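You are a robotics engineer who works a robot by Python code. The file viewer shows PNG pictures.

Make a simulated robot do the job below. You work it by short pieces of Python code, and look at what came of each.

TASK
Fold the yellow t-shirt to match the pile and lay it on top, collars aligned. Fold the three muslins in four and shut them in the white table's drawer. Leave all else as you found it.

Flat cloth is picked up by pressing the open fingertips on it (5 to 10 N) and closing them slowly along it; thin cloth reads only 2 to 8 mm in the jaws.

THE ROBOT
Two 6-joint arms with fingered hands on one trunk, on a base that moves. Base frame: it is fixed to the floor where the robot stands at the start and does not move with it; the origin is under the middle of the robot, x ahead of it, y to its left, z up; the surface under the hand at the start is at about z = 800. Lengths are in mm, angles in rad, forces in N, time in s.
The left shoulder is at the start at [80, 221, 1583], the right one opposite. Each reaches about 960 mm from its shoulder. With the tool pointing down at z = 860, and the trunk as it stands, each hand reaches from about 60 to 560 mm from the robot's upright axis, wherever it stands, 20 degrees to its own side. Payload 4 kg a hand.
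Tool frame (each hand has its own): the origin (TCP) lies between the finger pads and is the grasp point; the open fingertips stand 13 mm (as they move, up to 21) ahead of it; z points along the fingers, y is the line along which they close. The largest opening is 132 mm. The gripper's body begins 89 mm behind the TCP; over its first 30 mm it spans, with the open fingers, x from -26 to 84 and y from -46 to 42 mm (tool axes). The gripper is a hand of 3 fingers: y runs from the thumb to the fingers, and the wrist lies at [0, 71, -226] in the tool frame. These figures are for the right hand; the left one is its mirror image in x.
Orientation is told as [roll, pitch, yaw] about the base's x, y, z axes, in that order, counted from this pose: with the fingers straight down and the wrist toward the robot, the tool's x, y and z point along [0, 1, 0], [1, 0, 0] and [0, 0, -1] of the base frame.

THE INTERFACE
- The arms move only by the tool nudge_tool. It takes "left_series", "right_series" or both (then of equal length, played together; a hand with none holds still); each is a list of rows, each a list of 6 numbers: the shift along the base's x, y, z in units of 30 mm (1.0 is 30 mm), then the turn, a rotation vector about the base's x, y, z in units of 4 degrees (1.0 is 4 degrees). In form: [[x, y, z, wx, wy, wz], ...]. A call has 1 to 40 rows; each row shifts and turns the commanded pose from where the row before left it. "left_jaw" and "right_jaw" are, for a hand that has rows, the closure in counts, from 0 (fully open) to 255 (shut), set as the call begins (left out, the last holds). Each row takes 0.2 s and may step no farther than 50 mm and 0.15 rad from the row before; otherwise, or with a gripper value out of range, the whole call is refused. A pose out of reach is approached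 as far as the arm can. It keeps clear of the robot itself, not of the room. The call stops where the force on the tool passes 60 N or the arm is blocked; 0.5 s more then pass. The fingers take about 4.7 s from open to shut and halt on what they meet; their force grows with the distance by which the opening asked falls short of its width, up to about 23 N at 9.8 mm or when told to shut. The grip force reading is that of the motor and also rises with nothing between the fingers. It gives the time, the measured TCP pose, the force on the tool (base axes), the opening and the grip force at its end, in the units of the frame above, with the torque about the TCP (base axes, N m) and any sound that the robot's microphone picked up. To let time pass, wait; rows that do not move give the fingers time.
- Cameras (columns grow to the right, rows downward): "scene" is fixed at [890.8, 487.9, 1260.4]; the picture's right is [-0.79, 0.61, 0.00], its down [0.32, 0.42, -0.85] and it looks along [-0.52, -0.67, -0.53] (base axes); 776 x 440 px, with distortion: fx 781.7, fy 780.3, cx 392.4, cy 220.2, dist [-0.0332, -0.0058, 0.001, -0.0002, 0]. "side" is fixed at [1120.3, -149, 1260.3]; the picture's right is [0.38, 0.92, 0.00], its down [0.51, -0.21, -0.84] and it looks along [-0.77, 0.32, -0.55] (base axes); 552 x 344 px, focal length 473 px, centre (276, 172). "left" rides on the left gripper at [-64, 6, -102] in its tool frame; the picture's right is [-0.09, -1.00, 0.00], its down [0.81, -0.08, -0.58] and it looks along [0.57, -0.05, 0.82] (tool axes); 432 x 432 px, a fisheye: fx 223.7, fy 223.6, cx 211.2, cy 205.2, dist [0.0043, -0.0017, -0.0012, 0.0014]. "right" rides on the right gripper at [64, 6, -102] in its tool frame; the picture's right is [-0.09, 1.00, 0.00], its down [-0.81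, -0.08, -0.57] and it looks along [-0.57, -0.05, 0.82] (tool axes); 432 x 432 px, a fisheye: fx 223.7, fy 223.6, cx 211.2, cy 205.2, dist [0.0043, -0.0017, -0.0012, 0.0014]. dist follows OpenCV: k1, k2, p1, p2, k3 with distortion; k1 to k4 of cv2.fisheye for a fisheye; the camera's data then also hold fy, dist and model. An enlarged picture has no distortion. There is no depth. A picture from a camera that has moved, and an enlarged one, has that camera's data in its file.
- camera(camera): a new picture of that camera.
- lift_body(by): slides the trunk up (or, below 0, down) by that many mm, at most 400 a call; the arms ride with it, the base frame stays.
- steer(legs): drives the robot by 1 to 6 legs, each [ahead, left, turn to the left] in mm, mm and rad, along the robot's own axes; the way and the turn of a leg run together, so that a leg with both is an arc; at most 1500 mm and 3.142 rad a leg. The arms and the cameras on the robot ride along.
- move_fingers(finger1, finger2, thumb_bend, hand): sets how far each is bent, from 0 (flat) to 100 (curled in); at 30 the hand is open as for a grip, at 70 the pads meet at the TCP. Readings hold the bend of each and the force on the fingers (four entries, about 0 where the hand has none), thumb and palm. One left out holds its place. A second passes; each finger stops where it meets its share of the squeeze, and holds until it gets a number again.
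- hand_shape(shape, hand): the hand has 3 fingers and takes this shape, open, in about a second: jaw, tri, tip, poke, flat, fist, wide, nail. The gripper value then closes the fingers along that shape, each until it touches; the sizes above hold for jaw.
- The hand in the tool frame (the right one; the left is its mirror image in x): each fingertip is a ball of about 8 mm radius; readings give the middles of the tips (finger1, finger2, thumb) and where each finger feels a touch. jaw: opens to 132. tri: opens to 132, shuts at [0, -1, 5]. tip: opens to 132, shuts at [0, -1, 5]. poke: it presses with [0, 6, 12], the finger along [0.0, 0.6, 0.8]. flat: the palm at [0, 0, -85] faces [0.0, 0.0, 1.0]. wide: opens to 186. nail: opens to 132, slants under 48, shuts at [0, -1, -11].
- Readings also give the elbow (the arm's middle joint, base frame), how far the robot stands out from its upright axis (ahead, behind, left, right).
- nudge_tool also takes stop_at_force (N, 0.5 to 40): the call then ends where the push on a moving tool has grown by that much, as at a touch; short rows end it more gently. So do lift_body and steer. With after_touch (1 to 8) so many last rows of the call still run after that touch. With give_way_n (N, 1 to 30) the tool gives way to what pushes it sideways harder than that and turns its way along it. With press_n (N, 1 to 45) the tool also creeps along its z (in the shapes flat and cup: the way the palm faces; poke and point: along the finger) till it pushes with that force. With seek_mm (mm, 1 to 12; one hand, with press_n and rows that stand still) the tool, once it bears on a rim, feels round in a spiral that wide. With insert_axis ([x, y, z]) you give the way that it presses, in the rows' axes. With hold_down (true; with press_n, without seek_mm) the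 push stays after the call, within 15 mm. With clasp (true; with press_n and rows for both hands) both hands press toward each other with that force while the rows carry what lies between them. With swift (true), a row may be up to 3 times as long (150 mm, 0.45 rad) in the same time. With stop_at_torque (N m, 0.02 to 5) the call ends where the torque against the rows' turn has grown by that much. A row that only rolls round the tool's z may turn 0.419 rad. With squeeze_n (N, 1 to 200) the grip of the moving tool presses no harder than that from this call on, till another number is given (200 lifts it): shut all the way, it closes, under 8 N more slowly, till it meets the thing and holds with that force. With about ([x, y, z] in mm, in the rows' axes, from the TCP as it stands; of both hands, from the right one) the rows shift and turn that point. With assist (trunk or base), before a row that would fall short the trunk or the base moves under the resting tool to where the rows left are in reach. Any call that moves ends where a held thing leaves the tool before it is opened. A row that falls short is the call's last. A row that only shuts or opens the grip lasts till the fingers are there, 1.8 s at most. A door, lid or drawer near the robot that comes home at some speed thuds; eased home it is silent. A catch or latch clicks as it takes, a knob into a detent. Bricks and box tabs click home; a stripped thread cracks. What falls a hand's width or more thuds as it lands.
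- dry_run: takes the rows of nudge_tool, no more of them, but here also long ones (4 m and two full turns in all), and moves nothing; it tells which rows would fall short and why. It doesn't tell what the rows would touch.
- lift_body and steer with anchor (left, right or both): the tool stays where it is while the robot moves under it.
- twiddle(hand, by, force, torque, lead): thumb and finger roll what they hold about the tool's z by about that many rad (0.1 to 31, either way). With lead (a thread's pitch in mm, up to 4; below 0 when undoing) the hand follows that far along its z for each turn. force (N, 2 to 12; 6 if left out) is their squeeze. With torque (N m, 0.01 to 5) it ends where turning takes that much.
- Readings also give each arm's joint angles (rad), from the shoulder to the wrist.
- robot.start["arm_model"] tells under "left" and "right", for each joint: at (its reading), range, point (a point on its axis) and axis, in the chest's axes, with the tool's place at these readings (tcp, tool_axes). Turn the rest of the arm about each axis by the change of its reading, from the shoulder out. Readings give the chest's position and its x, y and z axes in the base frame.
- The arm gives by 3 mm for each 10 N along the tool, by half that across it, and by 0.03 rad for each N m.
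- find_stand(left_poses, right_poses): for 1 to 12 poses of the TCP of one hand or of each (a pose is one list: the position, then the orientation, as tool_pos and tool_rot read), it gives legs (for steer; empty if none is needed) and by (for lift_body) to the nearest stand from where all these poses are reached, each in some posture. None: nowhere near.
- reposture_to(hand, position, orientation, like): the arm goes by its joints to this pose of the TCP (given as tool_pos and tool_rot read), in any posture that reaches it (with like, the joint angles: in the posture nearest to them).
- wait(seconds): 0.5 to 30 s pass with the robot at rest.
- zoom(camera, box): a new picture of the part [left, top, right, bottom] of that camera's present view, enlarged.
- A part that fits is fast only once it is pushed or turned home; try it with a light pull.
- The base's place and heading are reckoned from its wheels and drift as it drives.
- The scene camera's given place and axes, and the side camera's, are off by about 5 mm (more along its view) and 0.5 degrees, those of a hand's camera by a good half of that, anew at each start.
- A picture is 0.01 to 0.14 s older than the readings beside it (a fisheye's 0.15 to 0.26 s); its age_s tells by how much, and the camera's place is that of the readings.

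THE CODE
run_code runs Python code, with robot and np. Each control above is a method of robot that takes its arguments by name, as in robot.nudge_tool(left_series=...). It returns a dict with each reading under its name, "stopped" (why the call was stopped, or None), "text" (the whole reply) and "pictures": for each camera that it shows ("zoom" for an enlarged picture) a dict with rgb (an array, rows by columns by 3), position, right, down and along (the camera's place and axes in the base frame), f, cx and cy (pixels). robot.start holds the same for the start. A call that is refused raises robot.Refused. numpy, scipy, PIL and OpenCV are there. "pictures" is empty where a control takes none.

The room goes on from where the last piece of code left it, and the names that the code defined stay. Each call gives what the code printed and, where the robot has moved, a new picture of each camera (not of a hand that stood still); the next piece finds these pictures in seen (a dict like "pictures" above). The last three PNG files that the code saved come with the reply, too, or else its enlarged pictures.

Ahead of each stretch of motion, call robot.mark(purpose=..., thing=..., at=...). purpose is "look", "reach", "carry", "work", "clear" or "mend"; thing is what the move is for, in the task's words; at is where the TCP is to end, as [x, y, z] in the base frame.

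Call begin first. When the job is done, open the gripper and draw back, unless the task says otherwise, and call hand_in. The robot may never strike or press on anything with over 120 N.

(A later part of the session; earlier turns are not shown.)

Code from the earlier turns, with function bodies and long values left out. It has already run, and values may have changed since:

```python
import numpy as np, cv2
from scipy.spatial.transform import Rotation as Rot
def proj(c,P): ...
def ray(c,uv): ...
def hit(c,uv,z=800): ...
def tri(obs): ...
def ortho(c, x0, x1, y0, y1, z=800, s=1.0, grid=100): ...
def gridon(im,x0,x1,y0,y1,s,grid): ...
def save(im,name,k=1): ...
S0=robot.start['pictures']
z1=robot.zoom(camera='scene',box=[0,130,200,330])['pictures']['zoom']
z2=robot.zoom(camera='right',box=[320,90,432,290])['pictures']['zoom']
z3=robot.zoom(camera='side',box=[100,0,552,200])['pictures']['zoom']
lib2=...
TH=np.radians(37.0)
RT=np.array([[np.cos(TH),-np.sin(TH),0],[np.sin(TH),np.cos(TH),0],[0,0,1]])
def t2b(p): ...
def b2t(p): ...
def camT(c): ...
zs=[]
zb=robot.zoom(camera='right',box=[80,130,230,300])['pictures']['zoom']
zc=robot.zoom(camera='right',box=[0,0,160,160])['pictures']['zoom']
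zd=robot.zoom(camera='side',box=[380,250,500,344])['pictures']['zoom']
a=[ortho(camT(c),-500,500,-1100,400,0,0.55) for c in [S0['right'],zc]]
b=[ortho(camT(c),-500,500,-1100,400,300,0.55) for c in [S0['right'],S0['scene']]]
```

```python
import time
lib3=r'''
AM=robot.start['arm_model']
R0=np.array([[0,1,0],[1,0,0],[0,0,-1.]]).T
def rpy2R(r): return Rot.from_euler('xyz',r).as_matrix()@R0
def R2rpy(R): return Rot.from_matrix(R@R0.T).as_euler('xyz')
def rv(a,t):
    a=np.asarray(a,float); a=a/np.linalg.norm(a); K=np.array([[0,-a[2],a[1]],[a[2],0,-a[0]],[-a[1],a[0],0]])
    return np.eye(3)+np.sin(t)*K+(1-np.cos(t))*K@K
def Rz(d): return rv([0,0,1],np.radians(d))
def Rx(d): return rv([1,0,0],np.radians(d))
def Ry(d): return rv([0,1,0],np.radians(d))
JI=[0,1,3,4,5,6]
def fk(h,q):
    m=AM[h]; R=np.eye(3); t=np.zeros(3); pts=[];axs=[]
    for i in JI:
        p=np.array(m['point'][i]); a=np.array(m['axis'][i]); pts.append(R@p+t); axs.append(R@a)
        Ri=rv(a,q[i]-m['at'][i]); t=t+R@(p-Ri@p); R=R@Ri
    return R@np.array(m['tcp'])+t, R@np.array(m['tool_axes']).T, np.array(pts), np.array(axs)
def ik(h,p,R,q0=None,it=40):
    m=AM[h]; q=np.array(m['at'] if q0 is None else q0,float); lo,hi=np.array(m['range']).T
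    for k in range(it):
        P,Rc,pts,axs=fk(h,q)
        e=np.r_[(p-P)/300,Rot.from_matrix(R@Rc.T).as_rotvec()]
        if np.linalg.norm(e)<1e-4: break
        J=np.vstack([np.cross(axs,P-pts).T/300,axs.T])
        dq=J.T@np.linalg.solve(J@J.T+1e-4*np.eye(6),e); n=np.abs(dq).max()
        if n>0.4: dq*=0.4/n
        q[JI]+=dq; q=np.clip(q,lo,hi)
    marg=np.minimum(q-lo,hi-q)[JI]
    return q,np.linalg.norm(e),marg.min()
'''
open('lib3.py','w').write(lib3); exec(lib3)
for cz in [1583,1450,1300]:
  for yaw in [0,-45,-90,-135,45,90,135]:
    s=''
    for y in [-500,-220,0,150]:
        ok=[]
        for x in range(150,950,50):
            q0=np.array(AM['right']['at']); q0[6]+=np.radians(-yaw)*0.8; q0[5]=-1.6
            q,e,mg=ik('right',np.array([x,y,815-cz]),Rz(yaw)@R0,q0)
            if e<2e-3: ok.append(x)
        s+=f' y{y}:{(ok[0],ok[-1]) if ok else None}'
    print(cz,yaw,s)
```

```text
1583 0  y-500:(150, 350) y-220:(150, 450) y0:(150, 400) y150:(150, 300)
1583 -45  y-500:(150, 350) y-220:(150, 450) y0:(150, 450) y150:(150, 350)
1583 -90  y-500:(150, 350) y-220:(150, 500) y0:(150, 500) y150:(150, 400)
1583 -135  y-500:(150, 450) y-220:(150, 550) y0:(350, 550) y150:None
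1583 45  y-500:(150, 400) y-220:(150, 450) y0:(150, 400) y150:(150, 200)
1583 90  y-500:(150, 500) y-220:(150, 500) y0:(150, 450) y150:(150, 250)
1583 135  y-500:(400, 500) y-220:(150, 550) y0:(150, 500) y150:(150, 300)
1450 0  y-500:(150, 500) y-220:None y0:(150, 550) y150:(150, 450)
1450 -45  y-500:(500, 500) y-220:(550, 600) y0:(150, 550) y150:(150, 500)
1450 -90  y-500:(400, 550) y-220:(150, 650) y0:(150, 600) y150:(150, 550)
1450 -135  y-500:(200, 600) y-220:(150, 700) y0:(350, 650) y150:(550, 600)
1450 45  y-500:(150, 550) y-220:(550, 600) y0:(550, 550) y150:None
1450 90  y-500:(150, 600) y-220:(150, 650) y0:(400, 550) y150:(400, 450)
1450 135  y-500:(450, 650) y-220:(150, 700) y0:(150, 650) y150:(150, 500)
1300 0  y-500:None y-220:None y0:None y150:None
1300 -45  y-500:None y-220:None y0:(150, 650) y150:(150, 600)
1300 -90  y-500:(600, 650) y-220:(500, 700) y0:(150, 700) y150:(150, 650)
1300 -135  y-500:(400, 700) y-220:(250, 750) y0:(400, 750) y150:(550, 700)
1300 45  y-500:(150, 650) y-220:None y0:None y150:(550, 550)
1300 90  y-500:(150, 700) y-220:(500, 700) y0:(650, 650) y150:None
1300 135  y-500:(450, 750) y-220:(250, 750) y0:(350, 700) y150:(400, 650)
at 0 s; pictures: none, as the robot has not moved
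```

```python
lib4=r'''
from scipy.spatial.transform import Slerp, RotationSpline
from scipy.interpolate import PchipInterpolator, CubicSpline
ST={'r':robot.start}
def upd(r):
    if 'left_tool_pos' in r: ST['r']=r
    return r
def pose(h):
    r=ST['r']; return b2t(r[h+'_tool_pos']), RT.T@rpy2R(r[h+'_tool_rot'])
def ori(yaw,tu=0,tv=0):
    # table frame; tu/tv: the wrist leans toward +u/+v by so many degrees
    t=np.array([-tv,tu,0.]); n=np.linalg.norm(t)
    return (rv(t,np.radians(n)) if n>0 else np.eye(3))@Rz(yaw)@R0
def show(r=None,hs=('left','right')):
    r=r or ST['r']
    if r.get('stopped'): print('STOPPED',r['stopped'])
    for h in hs:
        p=b2t(r[h+'_tool_pos']); R=RT.T@rpy2R(r[h+'_tool_rot'])
        print(h[0],p.round(1),'rpy',np.degrees(R2rpy(R)).round(0),'F',b2t(r[h+'_wrist_force']).round(1),'w',r[h+'_width'],'g',r[h+'_grasp_force'],'ff',r[h+'_finger forces'][:5])
    x,y,hd=r['robot x, y, heading']; print('t',r['time'],'base',b2t([x,y,0])[:2].round(0),round(np.degrees(hd-TH),1),'chest z',r['chest position'][2], ('SOUND '+str(r['sound'])) if 'sound' in r else '')
def curve(h,wps,start=None):
    p0,Rs=start or pose(h)
    P=[p0];Rr=[Rs]
    for w in wps:
        P.append(np.array(w[0],float) if w[0] is not None else P[-1]); Rr.append(w[1] if len(w)>1 and w[1] is not None else Rr[-1])
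    return np.array(P),Rot.from_matrix(np.array(Rr))
def plan(L=None,R=None,step=35,rot=0.11,smooth=True,starts={},nmin=1):
    cs={h:curve(h,w,starts.get(h)) for h,w in (('left',L),('right',R)) if w}
    n=len(next(iter(cs.values()))[0]); d=np.full(n-1,1e-3)
    for P,Q in cs.values():
        assert len(P)==n
        d=np.maximum(d,np.maximum(np.linalg.norm(np.diff(P,axis=0),axis=1)/step,(Q[1:]*Q[:-1].inv()).magnitude()/rot))
    t=np.r_[0,np.cumsum(d)]; N=max(nmin,int(np.ceil(t[-1])))
    while True:
        s=np.linspace(0,1,N+1)
        if N>=5: s=0.7*s+0.3*(0.5-0.5*np.cos(np.pi*s))
        ts=np.clip(s*t[-1],0,t[-1]); out={};ok=True;tr={}
        for h,(P,Q) in cs.items():
            Ps=PchipInterpolator(t,P)(ts) if smooth and n>2 else np.stack([np.interp(ts,t,P[:,i]) for i in range(3)],1)
            Qs=Slerp(t,Q)(ts); dp=np.diff(Ps,axis=0); dr=(Qs[1:]*Qs[:-1].inv()).as_rotvec()
            if np.linalg.norm(dp,axis=1).max()>49.5 or np.linalg.norm(dr,axis=1).max()>0.148: ok=False
            out[h+'_series']=np.hstack([t2b(dp)/30,t2b(dr)/np.radians(4)]).round(5).tolist(); tr[h]=(Ps,Qs.as_matrix())
        if ok: ST['tr']=tr; return out
        N+=1
def dry(L=None,R=None,**k):
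    o=plan(L,R,**k); n=len(next(iter(o.values())))
    if n>40: o=plan(L,R,**{**k,'step':49,'rot':0.147})
    r=robot.dry_run(**o); print(n,'rows;',r['text'][:900]); return r
def go(L=None,R=None,lj=None,rj=None,hold=0,check=True,quiet=False,step=35,rot=0.11,smooth=True,nmin=1,**kw):
    o=plan(L,R,step=step,rot=rot,smooth=smooth,nmin=nmin)
    for k in o: o[k]=o[k]+[[0]*6]*hold
    n=len(next(iter(o.values()))); parts=int(np.ceil(n/40)); m=int(np.ceil(n/parts))
    for i in range(parts):
        a={k:v[i*m:(i+1)*m] for k,v in o.items()}
        if check:
            t=robot.dry_run(**a)['text']
            if 'short' in t and not okdry(t): print('DRY:',t); raise RuntimeError('dry run')
        if i==0:
            if lj is not None: a['left_jaw']=int(lj)
            if rj is not None: a['right_jaw']=int(rj)
        r=upd(robot.nudge_tool(**a,**kw))
        if r['stopped']: break
    if not quiet: show(r)
    return r
def okdry(t): return False
def mark(p,thing,at): robot.mark(purpose=p,thing=thing,at=[float(round(x)) for x in t2b(at)])
def cam(n): return camT(robot.camera(camera=n)['pictures'][n])
def zm(n,box): return camT(robot.zoom(camera=n,box=[int(b) for b in box])['pictures']['zoom'])
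'''
open('lib4.py','w').write(lib4); exec(lib4)
show()
r=dry(R=[((95,-360,935),ori(-37))])
print(r.keys())
```

```text
l [ 555.1 -114.5  899.1] rpy [  0.   0. -37.] F [0. 0. 0.] w 131.8 g 0.0 ff [0.0, 0.0, 0.0, 0.1, 0.1]
r [ 282.4 -525.6  920.2] rpy [  0.   0. -37.] F [0. 0. 0.] w 131.8 g 0.0 ff [0.0, 0.0, 0.0, 0.1, 0.1]
t 0.0 base [1. 1.] -36.7 chest z 1582.7 
8 rows; right hand would fall short: row 1, 2, 3, 4, 5, 6, 7, 8 (row 1: joint 5 at its end (1 is at the shoulder); short by 24.0 mm and 0.0 rad; no clear posture reaches the last pose from here; it does with the base 200.0 mm ahead and 0.0 to the left; it does with the tool turned by [0.0, -0.262, 0.0] rad about the base axes; with assist the robot looks for a place from which the rows are in reach)
right fingertips at the last pose, as now bent (base frame): [[365.0, -218.0, 931.0], [365.0, -242.0, 931.0], [216.0, -230.0, 932.0]]
dict_keys(['stopped', 'text', 'right hand would fall short', 'right fingertips at the last pose, as now bent (base frame)', 'pictures'])
at 0 s; pictures: scene, side
```

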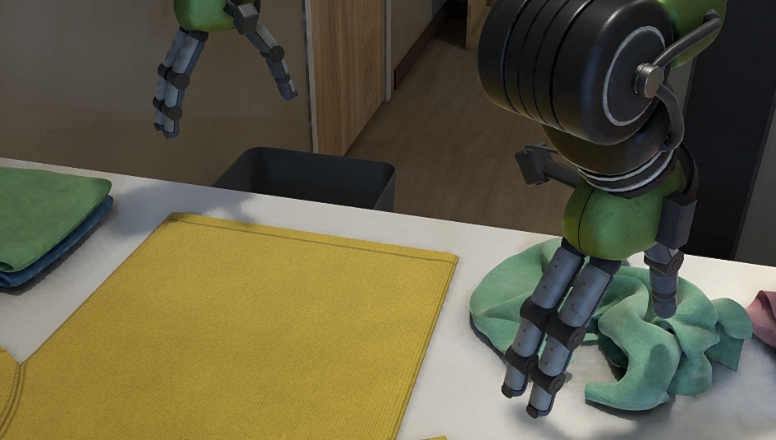

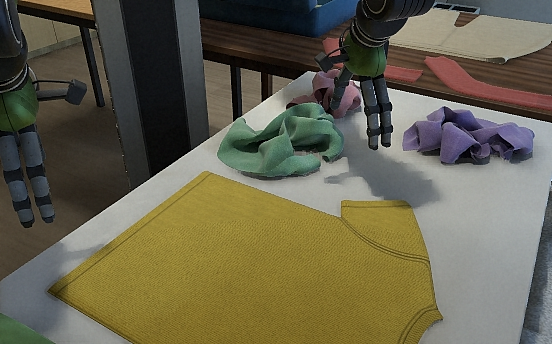

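```python
lib5=r'''
def stand():
    r=ST['r']; x,y,hd=r['robot x, y, heading']; b=b2t([x,y,0]); return (b[0],b[1],np.degrees(hd-TH),r['chest position'][2])
def segd(a,b,c,d):
    s=np.linspace(0,1,12)[:,None]; A=a+s*(b-a); B=c+s*(d-c)
    return np.linalg.norm(A[:,None]-B[None],axis=2).min()
def ikany(h,p,R,q0=None):
    if q0 is not None:
        r=ik(h,p,R,q0)
        return r
    best=None
    for q4,q6 in [(0,0),(0.7,1.4),(-0.7,-1.4),(0.7,-1.4),(-0.7,1.4),(0,2.5),(0,-2.5)]:
        q=np.array([0,0.3,0,1.1,q4,-1.4,q6]); r=ik(h,p,R,q,25)
        if r[1]<2e-3 and r[0][5]<0.2: return r
        if best is None or r[1]<best[1]: best=r
    return best
def caps(h,q,Rb,ob):
    P,R,pts,axs=fk(h,q); w=lambda x: Rb@x+ob
    sh,el,wr=w(pts[1]),w(pts[2]),w(pts[4]); P=w(P); R=Rb@R; sx=64 if h=='right' else -64
    return [(sh,el,55),(el,wr,50),(wr,P+R@[0,0,-115],55),(P+R@[0,0,-100],P+R@[0,0,-5],28),(P+R@[sx*.4,6,-110],P+R@[sx*1.1,6,-110],22)]
def sim(paths,st=None,q0={},verbose=False):
    st=st or stand(); Rb=Rz(st[2]); ob=np.array([st[0]+4.7*np.cos(np.radians(st[2])),st[1]+4.7*np.sin(np.radians(st[2])),st[3]])
    res={};C={}
    for h,path in paths.items():
        q=q0.get(h); E=[];M=[];C[h]=[];Q=[]
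        for p,R in path:
            q,e,m=ikany(h,Rb.T@(np.array(p,float)-ob),Rb.T@R,q); E.append(e);M.append(m);C[h].append(caps(h,q,Rb,ob));Q.append(q)
            if verbose: print(h,np.round(p),q.round(2),round(e*300),round(m,2))
        res[h]=dict(err=round(max(E)*300),marg=round(min(M),2),elb=round(min(q[3] for q in Q),2),vmin=round(min(min(c[0][1],c[1][1])-c[2] for cc in C[h] for c in cc)))
    if len(C)==2:
        res['gap']=round(min(segd(a[0],a[1],b[0],b[1])-a[2]-b[2] for A,B in zip(C['left'],C['right']) for a in A for b in B))
    return res
def arc(p0,p1,h,yaw,t0,t1,n=8,dz=0):
    p0=np.array(p0,float);p1=np.array(p1,float);o=[]
    for a in np.linspace(0,np.pi,n+1):
        s=(1-np.cos(a))/2; p=p0+(p1-p0)*s; p[2]+=h*np.sin(a); t=np.array(t0)+(np.array(t1)-np.array(t0))*a/np.pi
        o.append((p,ori(yaw,*t)))
    return o
'''
open('lib5.py','w').write(lib5); exec(lib5)
for st in [(150,-400,0,1500),(150,-400,0,1450),(150,-400,0,1400),(140,-350,-25,1480),(130,-350,-37,1480)]:
    print(st)
    print(' Lfold',sim({'left':arc((680,-205,815),(680,-437,830),100,90,(0,0),(0,-35)),'right':arc((358,-275,815),(358,-367,830),45,-90,(0,0),(0,-35))},st))
    print(' Rfold Rfar',sim({'right':arc((680,-637,815),(680,-405,830),100,-90,(0,0),(0,35)),'left':arc((358,-567,815),(358,-475,830),45,90,(0,0),(0,35))},st))
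    print(' Rfold Lfar',sim({'left':arc((680,-637,815),(680,-405,830),100,90,(0,0),(0,35)),'right':arc((358,-567,815),(358,-475,830),45,-90,(0,0),(0,35))},st))
    for yw in [45,90,135]:
        print(' half',yw,sim({'left':arc((740,-345,815),(360,-345,840),170,yw,(0,0),(-35,0)),'right':arc((740,-497,815),(360,-497,840),170,-yw,(0,0),(-35,0))},st))
```

```text
(150, -400, 0, 1500)
 Lfold {'left': {'err': 0, 'marg': np.float64(0.4), 'elb': np.float64(0.5), 'vmin': -563}, 'right': {'err': 0, 'marg': np.float64(0.46), 'elb': np.float64(1.62), 'vmin': -781}, 'gap': 97}
 Rfold Rfar {'right': {'err': 0, 'marg': np.float64(0.35), 'elb': np.float64(0.75), 'vmin': -763}, 'left': {'err': 0, 'marg': np.float64(0.4), 'elb': np.float64(1.52), 'vmin': -622}, 'gap': 72}
 Rfold Lfar {'left': {'err': 38, 'marg': np.float64(0.36), 'elb': np.float64(0.4), 'vmin': -674}, 'right': {'err': 0, 'marg': np.float64(0.4), 'elb': np.float64(1.78), 'vmin': -788}, 'gap': 128}
 half 45 {'left': {'err': 16, 'marg': np.float64(0.02), 'elb': np.float64(0.43), 'vmin': -413}, 'right': {'err': 1336, 'marg': np.float64(0.0), 'elb': np.float64(0.03), 'vmin': -676}, 'gap': 37}
 half 90 {'left': {'err': 184, 'marg': np.float64(0.0), 'elb': np.float64(0.77), 'vmin': -413}, 'right': {'err': 251, 'marg': np.float64(0.0), 'elb': np.float64(0.81), 'vmin': -904}, 'gap': 6}
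 half 135 {'left': {'err': 447, 'marg': np.float64(0.0), 'elb': np.float64(1.04), 'vmin': -471}, 'right': {'err': 453, 'marg': np.float64(0.0), 'elb': np.float64(1.08), 'vmin': -897}, 'gap': -94}
(150, -400, 0, 1450)
 Lfold {'left': {'err': 0, 'marg': np.float64(0.27), 'elb': np.float64(0.86), 'vmin': -563}, 'right': {'err': 0, 'marg': np.float64(0.4), 'elb': np.float64(1.78), 'vmin': -788}, 'gap': 66}
 Rfold Rfar {'right': {'err': 0, 'marg': np.float64(0.23), 'elb': np.float64(1.01), 'vmin': -763}, 'left': {'err': 0, 'marg': np.float64(0.34), 'elb': np.float64(1.69), 'vmin': -622}, 'gap': 41}
 Rfold Lfar {'left': {'err': 673, 'marg': np.float64(0.0), 'elb': np.float64(0.03), 'vmin': -707}, 'right': {'err': 0, 'marg': np.float64(0.32), 'elb': np.float64(1.94), 'vmin': -791}, 'gap': 136}
 half 45 {'left': {'err': 38, 'marg': np.float64(0.0), 'elb': np.float64(0.65), 'vmin': -415}, 'right': {'err': 62, 'marg': np.float64(0.0), 'elb': np.float64(0.72), 'vmin': -889}, 'gap': 12}
 half 90 {'left': {'err': 128, 'marg': np.float64(0.0), 'elb': np.float64(1.03), 'vmin': -407}, 'right': {'err': 186, 'marg': np.float64(0.0), 'elb': np.float64(1.07), 'vmin': -922}, 'gap': 22}
 half 135 {'left': {'err': 409, 'marg': np.float64(0.0), 'elb': np.float64(1.25), 'vmin': -458}, 'right': {'err': 419, 'marg': np.float64(0.0), 'elb': np.float64(1.28), 'vmin': -902}, 'gap': -71}
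(150, -400, 0, 1400)
 Lfold {'left': {'err': 0, 'marg': np.float64(0.15), 'elb': np.float64(1.07), 'vmin': -563}, 'right': {'err': 0, 'marg': np.float64(0.35), 'elb': np.float64(1.93), 'vmin': -792}, 'gap': 35}
 Rfold Rfar {'right': {'err': 0, 'marg': np.float64(0.1), 'elb': np.float64(1.2), 'vmin': -763}, 'left': {'err': 0, 'marg': np.float64(0.29), 'elb': np.float64(1.84), 'vmin': -622}, 'gap': 10}
 Rfold Lfar {'left': {'err': 0, 'marg': np.float64(0.54), 'elb': np.float64(0.76), 'vmin': -692}, 'right': {'err': 0, 'marg': np.float64(0.18), 'elb': np.float64(2.09), 'vmin': -789}, 'gap': 106}
 half 45 {'left': {'err': 84, 'marg': np.float64(0.0), 'elb': np.float64(0.93), 'vmin': -419}, 'right': {'err': 112, 'marg': np.float64(0.0), 'elb': np.float64(0.97), 'vmin': -898}, 'gap': 8}
 half 90 {'left': {'err': 84, 'marg': np.float64(0.0), 'elb': np.float64(1.22), 'vmin': -403}, 'right': {'err': 127, 'marg': np.float64(0.0), 'elb': np.float64(1.25), 'vmin': -943}, 'gap': 33}
 half 135 {'left': {'err': 373, 'marg': np.float64(0.0), 'elb': np.float64(1.41), 'vmin': -447}, 'right': {'err': 385, 'marg': np.float64(0.0), 'elb': np.float64(1.44), 'vmin': -901}, 'gap': -49}
(140, -350, -25, 1480)
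 Lfold {'left': {'err': 0, 'marg': np.float64(0.32), 'elb': np.float64(1.09), 'vmin': -564}, 'right': {'err': 0, 'marg': np.float64(0.63), 'elb': np.float64(1.57), 'vmin': -673}, 'gap': 66}
 Rfold Rfar {'right': {'err': 690, 'marg': np.float64(0.0), 'elb': np.float64(0.03), 'vmin': -762}, 'left': {'err': 0, 'marg': np.float64(0.08), 'elb': np.float64(1.65), 'vmin': -622}, 'gap': 135}
 Rfold Lfar {'left': {'err': 0, 'marg': np.float64(0.59), 'elb': np.float64(0.77), 'vmin': -692}, 'right': {'err': 0, 'marg': np.float64(0.38), 'elb': np.float64(1.74), 'vmin': -693}, 'gap': 111}
 half 45 {'left': {'err': 9, 'marg': np.float64(0.0), 'elb': np.float64(1.02), 'vmin': -413}, 'right': {'err': 80, 'marg': np.float64(0.0), 'elb': np.float64(0.59), 'vmin': -682}, 'gap': 16}
 half 90 {'left': {'err': 287, 'marg': np.float64(0.0), 'elb': np.float64(1.26), 'vmin': -435}, 'right': {'err': 42, 'marg': np.float64(0.31), 'elb': np.float64(0.53), 'vmin': -670}, 'gap': 15}
 half 135 {'left': {'err': 473, 'marg': np.float64(0.0), 'elb': np.float64(1.42), 'vmin': -483}, 'right': {'err': 1, 'marg': np.float64(0.06), 'elb': np.float64(0.24), 'vmin': -743}, 'gap': -29}
(130, -350, -37, 1480)
 Lfold {'left': {'err': 0, 'marg': np.float64(0.27), 'elb': np.float64(1.27), 'vmin': -563}, 'right': {'err': 0, 'marg': np.float64(0.56), 'elb': np.float64(1.45), 'vmin': -639}, 'gap': 34}
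 Rfold Rfar {'right': {'err': 73, 'marg': np.float64(0.0), 'elb': np.float64(0.03), 'vmin': -753}, 'left': {'err': 0, 'marg': np.float64(0.01), 'elb': np.float64(1.75), 'vmin': -622}, 'gap': 115}
 Rfold Lfar {'left': {'err': 0, 'marg': np.float64(0.5), 'elb': np.float64(1.03), 'vmin': -692}, 'right': {'err': 0, 'marg': np.float64(0.36), 'elb': np.float64(1.64), 'vmin': -693}, 'gap': 78}
 half 45 {'left': {'err': 28, 'marg': np.float64(0.0), 'elb': np.float64(1.15), 'vmin': -414}, 'right': {'err': 897, 'marg': np.float64(0.0), 'elb': np.float64(0.03), 'vmin': -635}, 'gap': -81}
 half 90 {'left': {'err': 327, 'marg': np.float64(0.0), 'elb': np.float64(1.36), 'vmin': -452}, 'right': {'err': 93, 'marg': np.float64(0.38), 'elb': np.float64(0.43), 'vmin': -637}, 'gap': 4}
 half 135 {'left': {'err': 498, 'marg': np.float64(0.0), 'elb': np.float64(1.51), 'vmin': -492}, 'right': {'err': 62, 'marg': np.float64(0.4), 'elb': np.float64(0.47), 'vmin': -669}, 'gap': -36}
at 0 s; pictures: none, as the robot has not moved
```

```python
r=dry(R=[((230,-490,885),ori(-40)),((70,-370,870),ori(-45))])
```

```text
8 rows; right hand would fall short: row 3, 4, 5, 6, 7, 8 (row 3: joint 5 at its end (1 is at the shoulder); short by 12.0 mm and 0.0 rad; no clear posture reaches the last pose from here; it does with the base 100.0 mm ahead and 0.0 to the left; it does with the tool turned by [0.157, -0.209, 0.0] rad about the base axes; with assist the robot looks for a place from which the rows are in reach)
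right fingertips at the last pose, as now bent (base frame): [[352.0, -252.0, 866.0], [349.0, -275.0, 866.0], [203.0, -243.0, 867.0]]
at 0 s; pictures: scene, side
```

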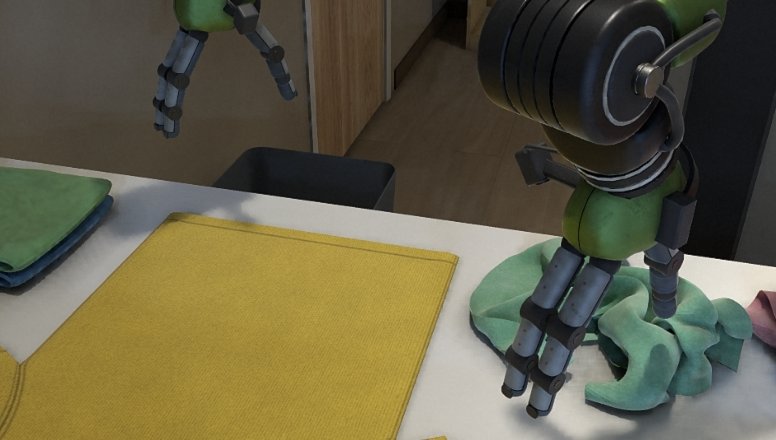

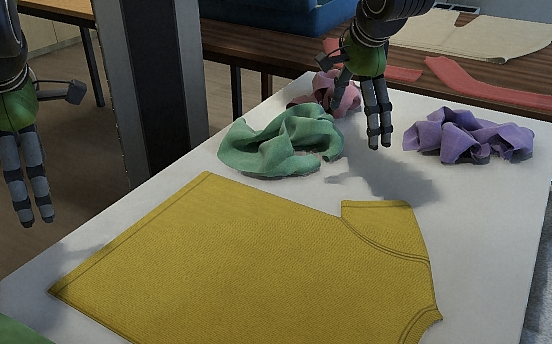

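```python
def okdry(t): return 'would fall short' not in t
def trace(**k):
    return {h:list(zip(*ST['tr'][h])) for h in ST['tr']}
def qnow(): return {h:np.array(ST['r'][h+'_joint angles']) for h in ('left','right')}
W=[((110,-380,900),ori(-45,-28,8))]
plan(R=W); print(sim(trace(),q0=qnow()))
mark('look','white table, its front and drawer',W[-1][0])
r=go(R=W)
print(r['text'][:300])
zs=[zm('right',b) for b in ([216,0,432,216],[100,0,330,230],[300,80,432,260],[230,130,432,330])]
save(np.vstack([np.hstack([z['rgb'] for z in zs[:2]]),np.hstack([z['rgb'] for z in zs[2:]])]),'zz.png',1.5)
```

```text
{'right': {'err': 13, 'marg': np.float64(0.0), 'elb': np.float64(0.81), 'vmin': -623}}
DRY: right hand would fall short: row 1, 2, 3, 4, 5, 6 (row 1: joint 5 at its end (1 is at the shoulder); short by 24.0 mm and 0.052 rad; another posture of the arm reaches the last pose; with assist the robot looks for a place from which the rows are in reach)
right fingertips at the last pose, as now bent (base frame): [[384.0, -238.0, 931.0], [382.0, -261.0, 925.0], [251.0, -223.0, 865.0]]
Traceback (most recent call last):
  File "code10", line 9, in <module>
    r=go(R=W)
RuntimeError: dry run
at 0 s; pictures: scene, side
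```

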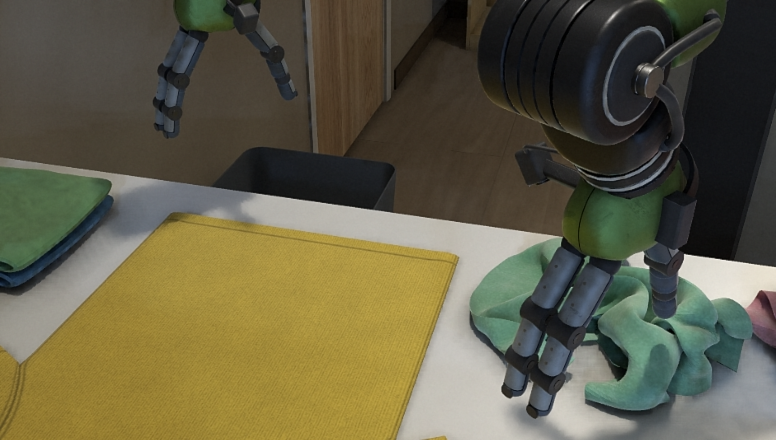

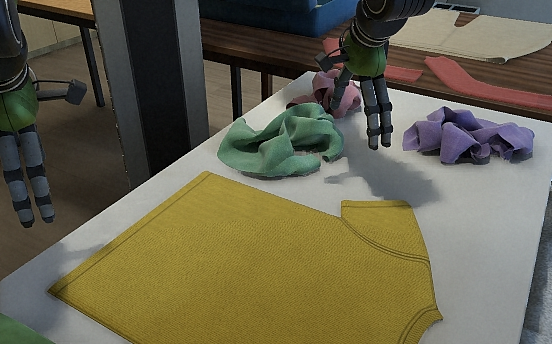

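```python
plan(R=W); sim(trace(),q0=qnow(),verbose=True)
for W in ([((240,-490,905),ori(-55,-22,14)),((110,-380,900),ori(-60,-35,14))],[((250,-500,900),ori(-65,-15,10)),((100,-380,900),ori(-90,-35,0))]):
    plan(R=W); sim(trace(),q0=qnow(),verbose=True); dry(R=W)
```

```text
right [ 282. -526.  920.] [ 0.06  0.49  0.    0.81 -0.04 -2.01 -0.06] 0 0.0
right [ 263. -509.  918.] [ 0.08  0.35  0.    1.04 -0.02 -2.01 -0.07] 13 0.0
right [ 238. -488.  915.] [ 0.1   0.2   0.    1.25  0.01 -2.01 -0.08] 13 0.0
right [ 211. -465.  912.] [ 0.13  0.05  0.    1.44  0.05 -2.01 -0.09] 0 0.0
right [ 182. -441.  908.] [ 0.17 -0.1   0.    1.59  0.08 -1.94 -0.12] 0 0.07
right [ 154. -417.  905.] [ 0.22 -0.23  0.    1.7   0.11 -1.86 -0.16] 0 0.15
right [ 130. -397.  902.] [ 0.28 -0.35  0.    1.78  0.14 -1.77 -0.23] 0 0.24
right [ 110. -380.  900.] [ 0.35 -0.43  0.    1.82  0.16 -1.69 -0.3 ] 0 0.32
right [ 282. -526.  920.] [ 0.06  0.49  0.    0.81 -0.04 -2.01 -0.06] 0 0.0
right [ 281. -524.  917.] [ 0.08  0.42  0.    0.93 -0.   -1.99 -0.03] 0 0.02
right [ 276. -520.  914.] [ 0.09  0.33  0.    1.07  0.04 -1.96  0.  ] 0 0.05
right [ 268. -513.  910.] [ 0.11  0.23  0.    1.21  0.09 -1.91  0.04] 0 0.1
right [ 255. -503.  907.] [ 0.14  0.11  0.    1.35  0.14 -1.83  0.07] 0 0.18
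right [ 241. -491.  905.] [ 0.16 -0.    0.    1.47  0.19 -1.73  0.1 ] 0 0.27
right [ 222. -475.  903.] [ 0.2  -0.09  0.    1.55  0.23 -1.69  0.06] 0 0.31
right [ 196. -453.  902.] [ 0.25 -0.2   0.    1.64  0.27 -1.66  0.01] 0 0.35
right [ 166. -428.  901.] [ 0.31 -0.31  0.    1.71  0.3  -1.62 -0.07] 0 0.39
right [ 137. -403.  900.] [ 0.4  -0.41  0.    1.77  0.33 -1.58 -0.17] 0 0.43
right [ 110. -380.  900.] [ 0.51 -0.5   0.    1.81  0.34 -1.56 -0.29] 0 0.45
10 rows; right hand would fall short: row 10 (row 10: the arm would meet the robot's body; short by 26.0 mm and 0.035 rad; no clear posture reaches the last pose from here; it does with the base 71.0 mm ahead and 71.0 to the left; it does with the tool turned by [0.07, 0.227, 0.105] rad about the base axes; with assist the robot looks for a place from which the rows are in reach)
right fingertips at the last pose, as now bent (base frame): [[378.0, -258.0, 937.0], [371.0, -279.0, 928.0], [261.0, -204.0, 862.0]]
right [ 282. -526.  920.] [ 0.06  0.49  0.    0.81 -0.04 -2.01 -0.06] 0 0.0
right [ 281. -525.  916.] [ 0.08  0.45  0.    0.88  0.01 -1.99 -0.01] 0 0.02
right [ 278. -522.  911.] [ 0.1   0.39  0.    0.96  0.07 -1.96  0.05] 0 0.05
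right [ 273. -518.  906.] [ 0.12  0.32  0.    1.06  0.13 -1.93  0.12] 0 0.08
right [ 264. -511.  902.] [ 0.14  0.23  0.    1.18  0.19 -1.88  0.19] 0 0.12
right [ 254. -503.  900.] [ 0.16  0.14  0.    1.29  0.25 -1.83  0.26] 0 0.18
right [ 240. -492.  900.] [ 0.21  0.07  0.    1.37  0.34 -1.81  0.28] 0 0.2
right [ 218. -474.  900.] [ 0.29 -0.01  0.    1.44  0.44 -1.81  0.26] 0 0.19
right [ 189. -452.  900.] [ 0.38 -0.1   0.    1.51  0.52 -1.83  0.22] 0 0.18
right [ 158. -427.  900.] [ 0.49 -0.2   0.    1.57  0.58 -1.85  0.15] 0 0.16
right [ 128. -402.  900.] [ 0.63 -0.28  0.    1.61  0.61 -1.89  0.06] 0 0.12
right [ 100. -380.  900.] [ 0.77 -0.34  0.    1.63  0.61 -1.95 -0.04] 0 0.06
11 rows; every row is in reach
right fingertips at the last pose, as now bent (base frame): [[362.0, -295.0, 904.0], [346.0, -307.0, 890.0], [264.0, -182.0, 897.0]]
at 0 s; pictures: scene, side
```

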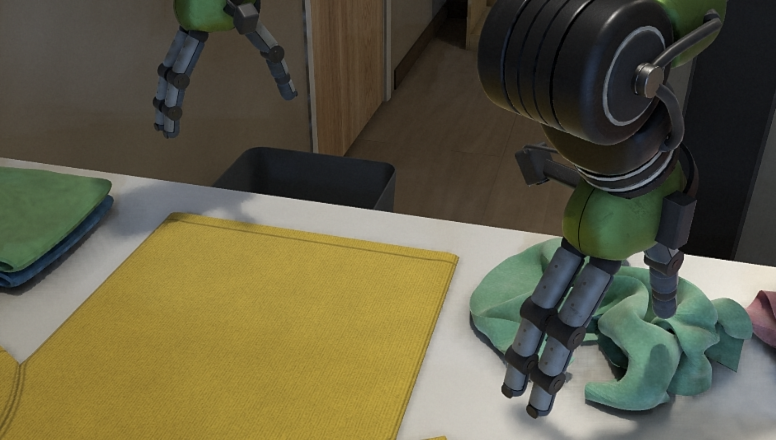

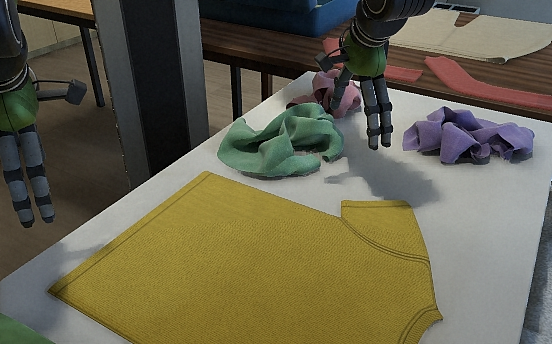

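```python
mark('look','white table, its front and drawer',W[-1][0])
r=go(R=W)
zs=[zm('right',b) for b in ([0,0,216,216],[216,0,432,216],[100,0,330,200],[300,80,432,260])]
save(np.vstack([np.hstack([z['rgb'] for z in zs[:2]]),np.hstack([z['rgb'] for z in zs[2:]])]),'zz.png',1.5)
```

```text
l [ 554.5 -114.2  899.4] rpy [  0.   0. -37.] F [ 0.4 -0.3  0.1] w 131.8 g 0.0 ff [0.0, 0.1, 0.0, 0.1, 0.0]
r [  99.1 -379.2  901.3] rpy [ 35.  -0. -90.] F [-0.8  1.4 -0.6] w 131.8 g 0.1 ff [0.1, 0.1, 0.0, 0.0, 0.0]
t 3.4 base [1. 1.] -36.7 chest z 1582.7
at 3 s; pictures: scene, right, side, zz.png
```

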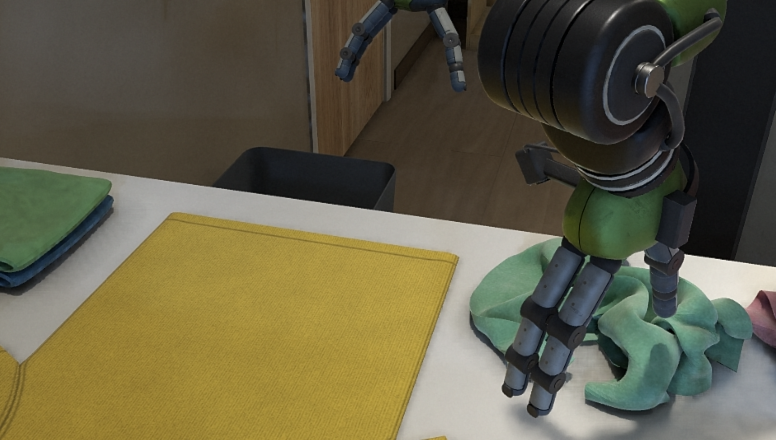

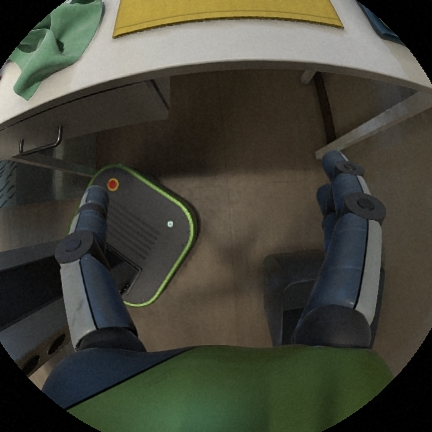

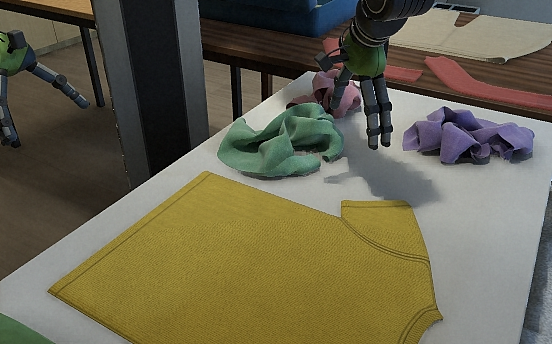

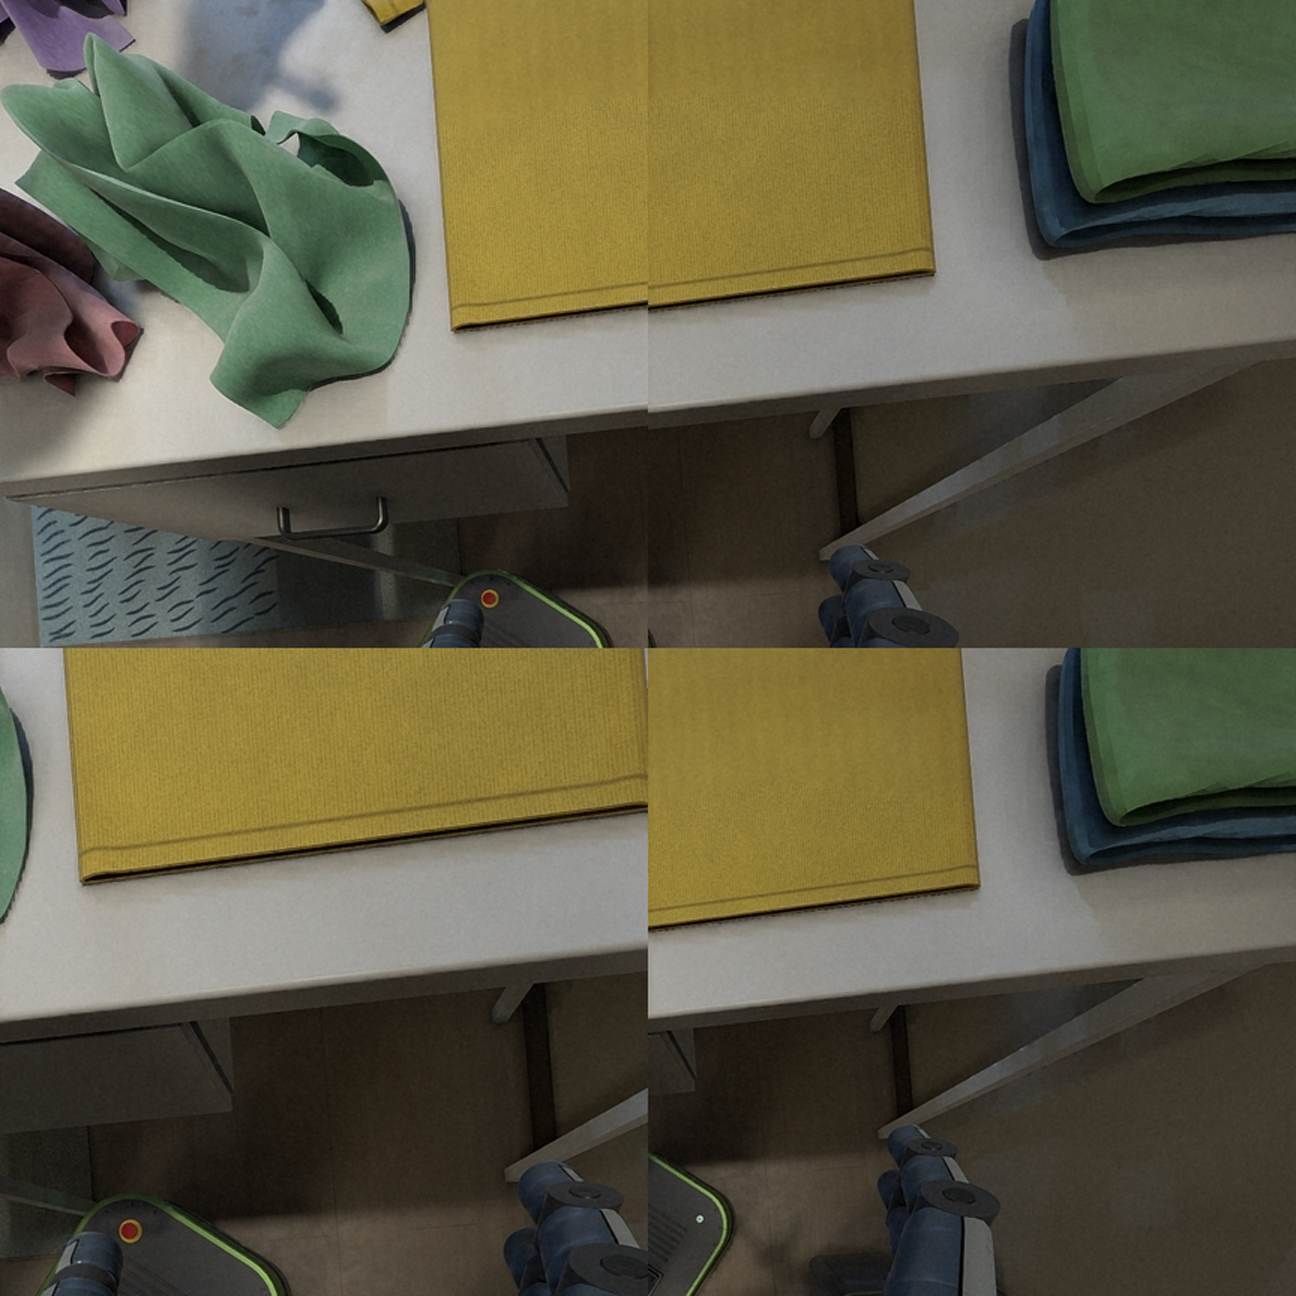

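```python
V1={'right':cam('right'),'zs':zs}
zp=zm('right',[330,0,432,70]); V1['pile']=zp
zh=zm('right',[0,90,110,190]); V1['handle']=zh
save(np.hstack([zp['rgb'],zh['rgb']]),'z1.png',2)
c=V1['right']
a=[ortho(c,-450,550,-1000,400,z,0.6) for z in (0,250)]
# front face view at u=285
def front(c,u,v0,v1,z0,z1,s=1.5):
    Z,V=np.meshgrid(np.arange(z1,z0,-1/s),np.arange(v1,v0,-1/s),indexing='ij')
    uv=proj(c,np.stack([np.full_like(Z,u),V,Z],-1)).astype(np.float32)
    return gridon(cv2.remap(np.ascontiguousarray(c['rgb']),uv[...,0],uv[...,1],cv2.INTER_CUBIC),z0,z1,v0,v1,s,50)
save(np.hstack(a),'o.png')
f=front(zs[0],290,-300,300,560,820,2)
p=np.hstack([ortho(zp,280,580,-920,-620,830,2,50),ortho(camT(z2),280,580,-920,-620,830,2,50)])
save(np.vstack([f,p]),'f.png')
```

```text
at 3 s; pictures: z1.png, o.png, f.png
```

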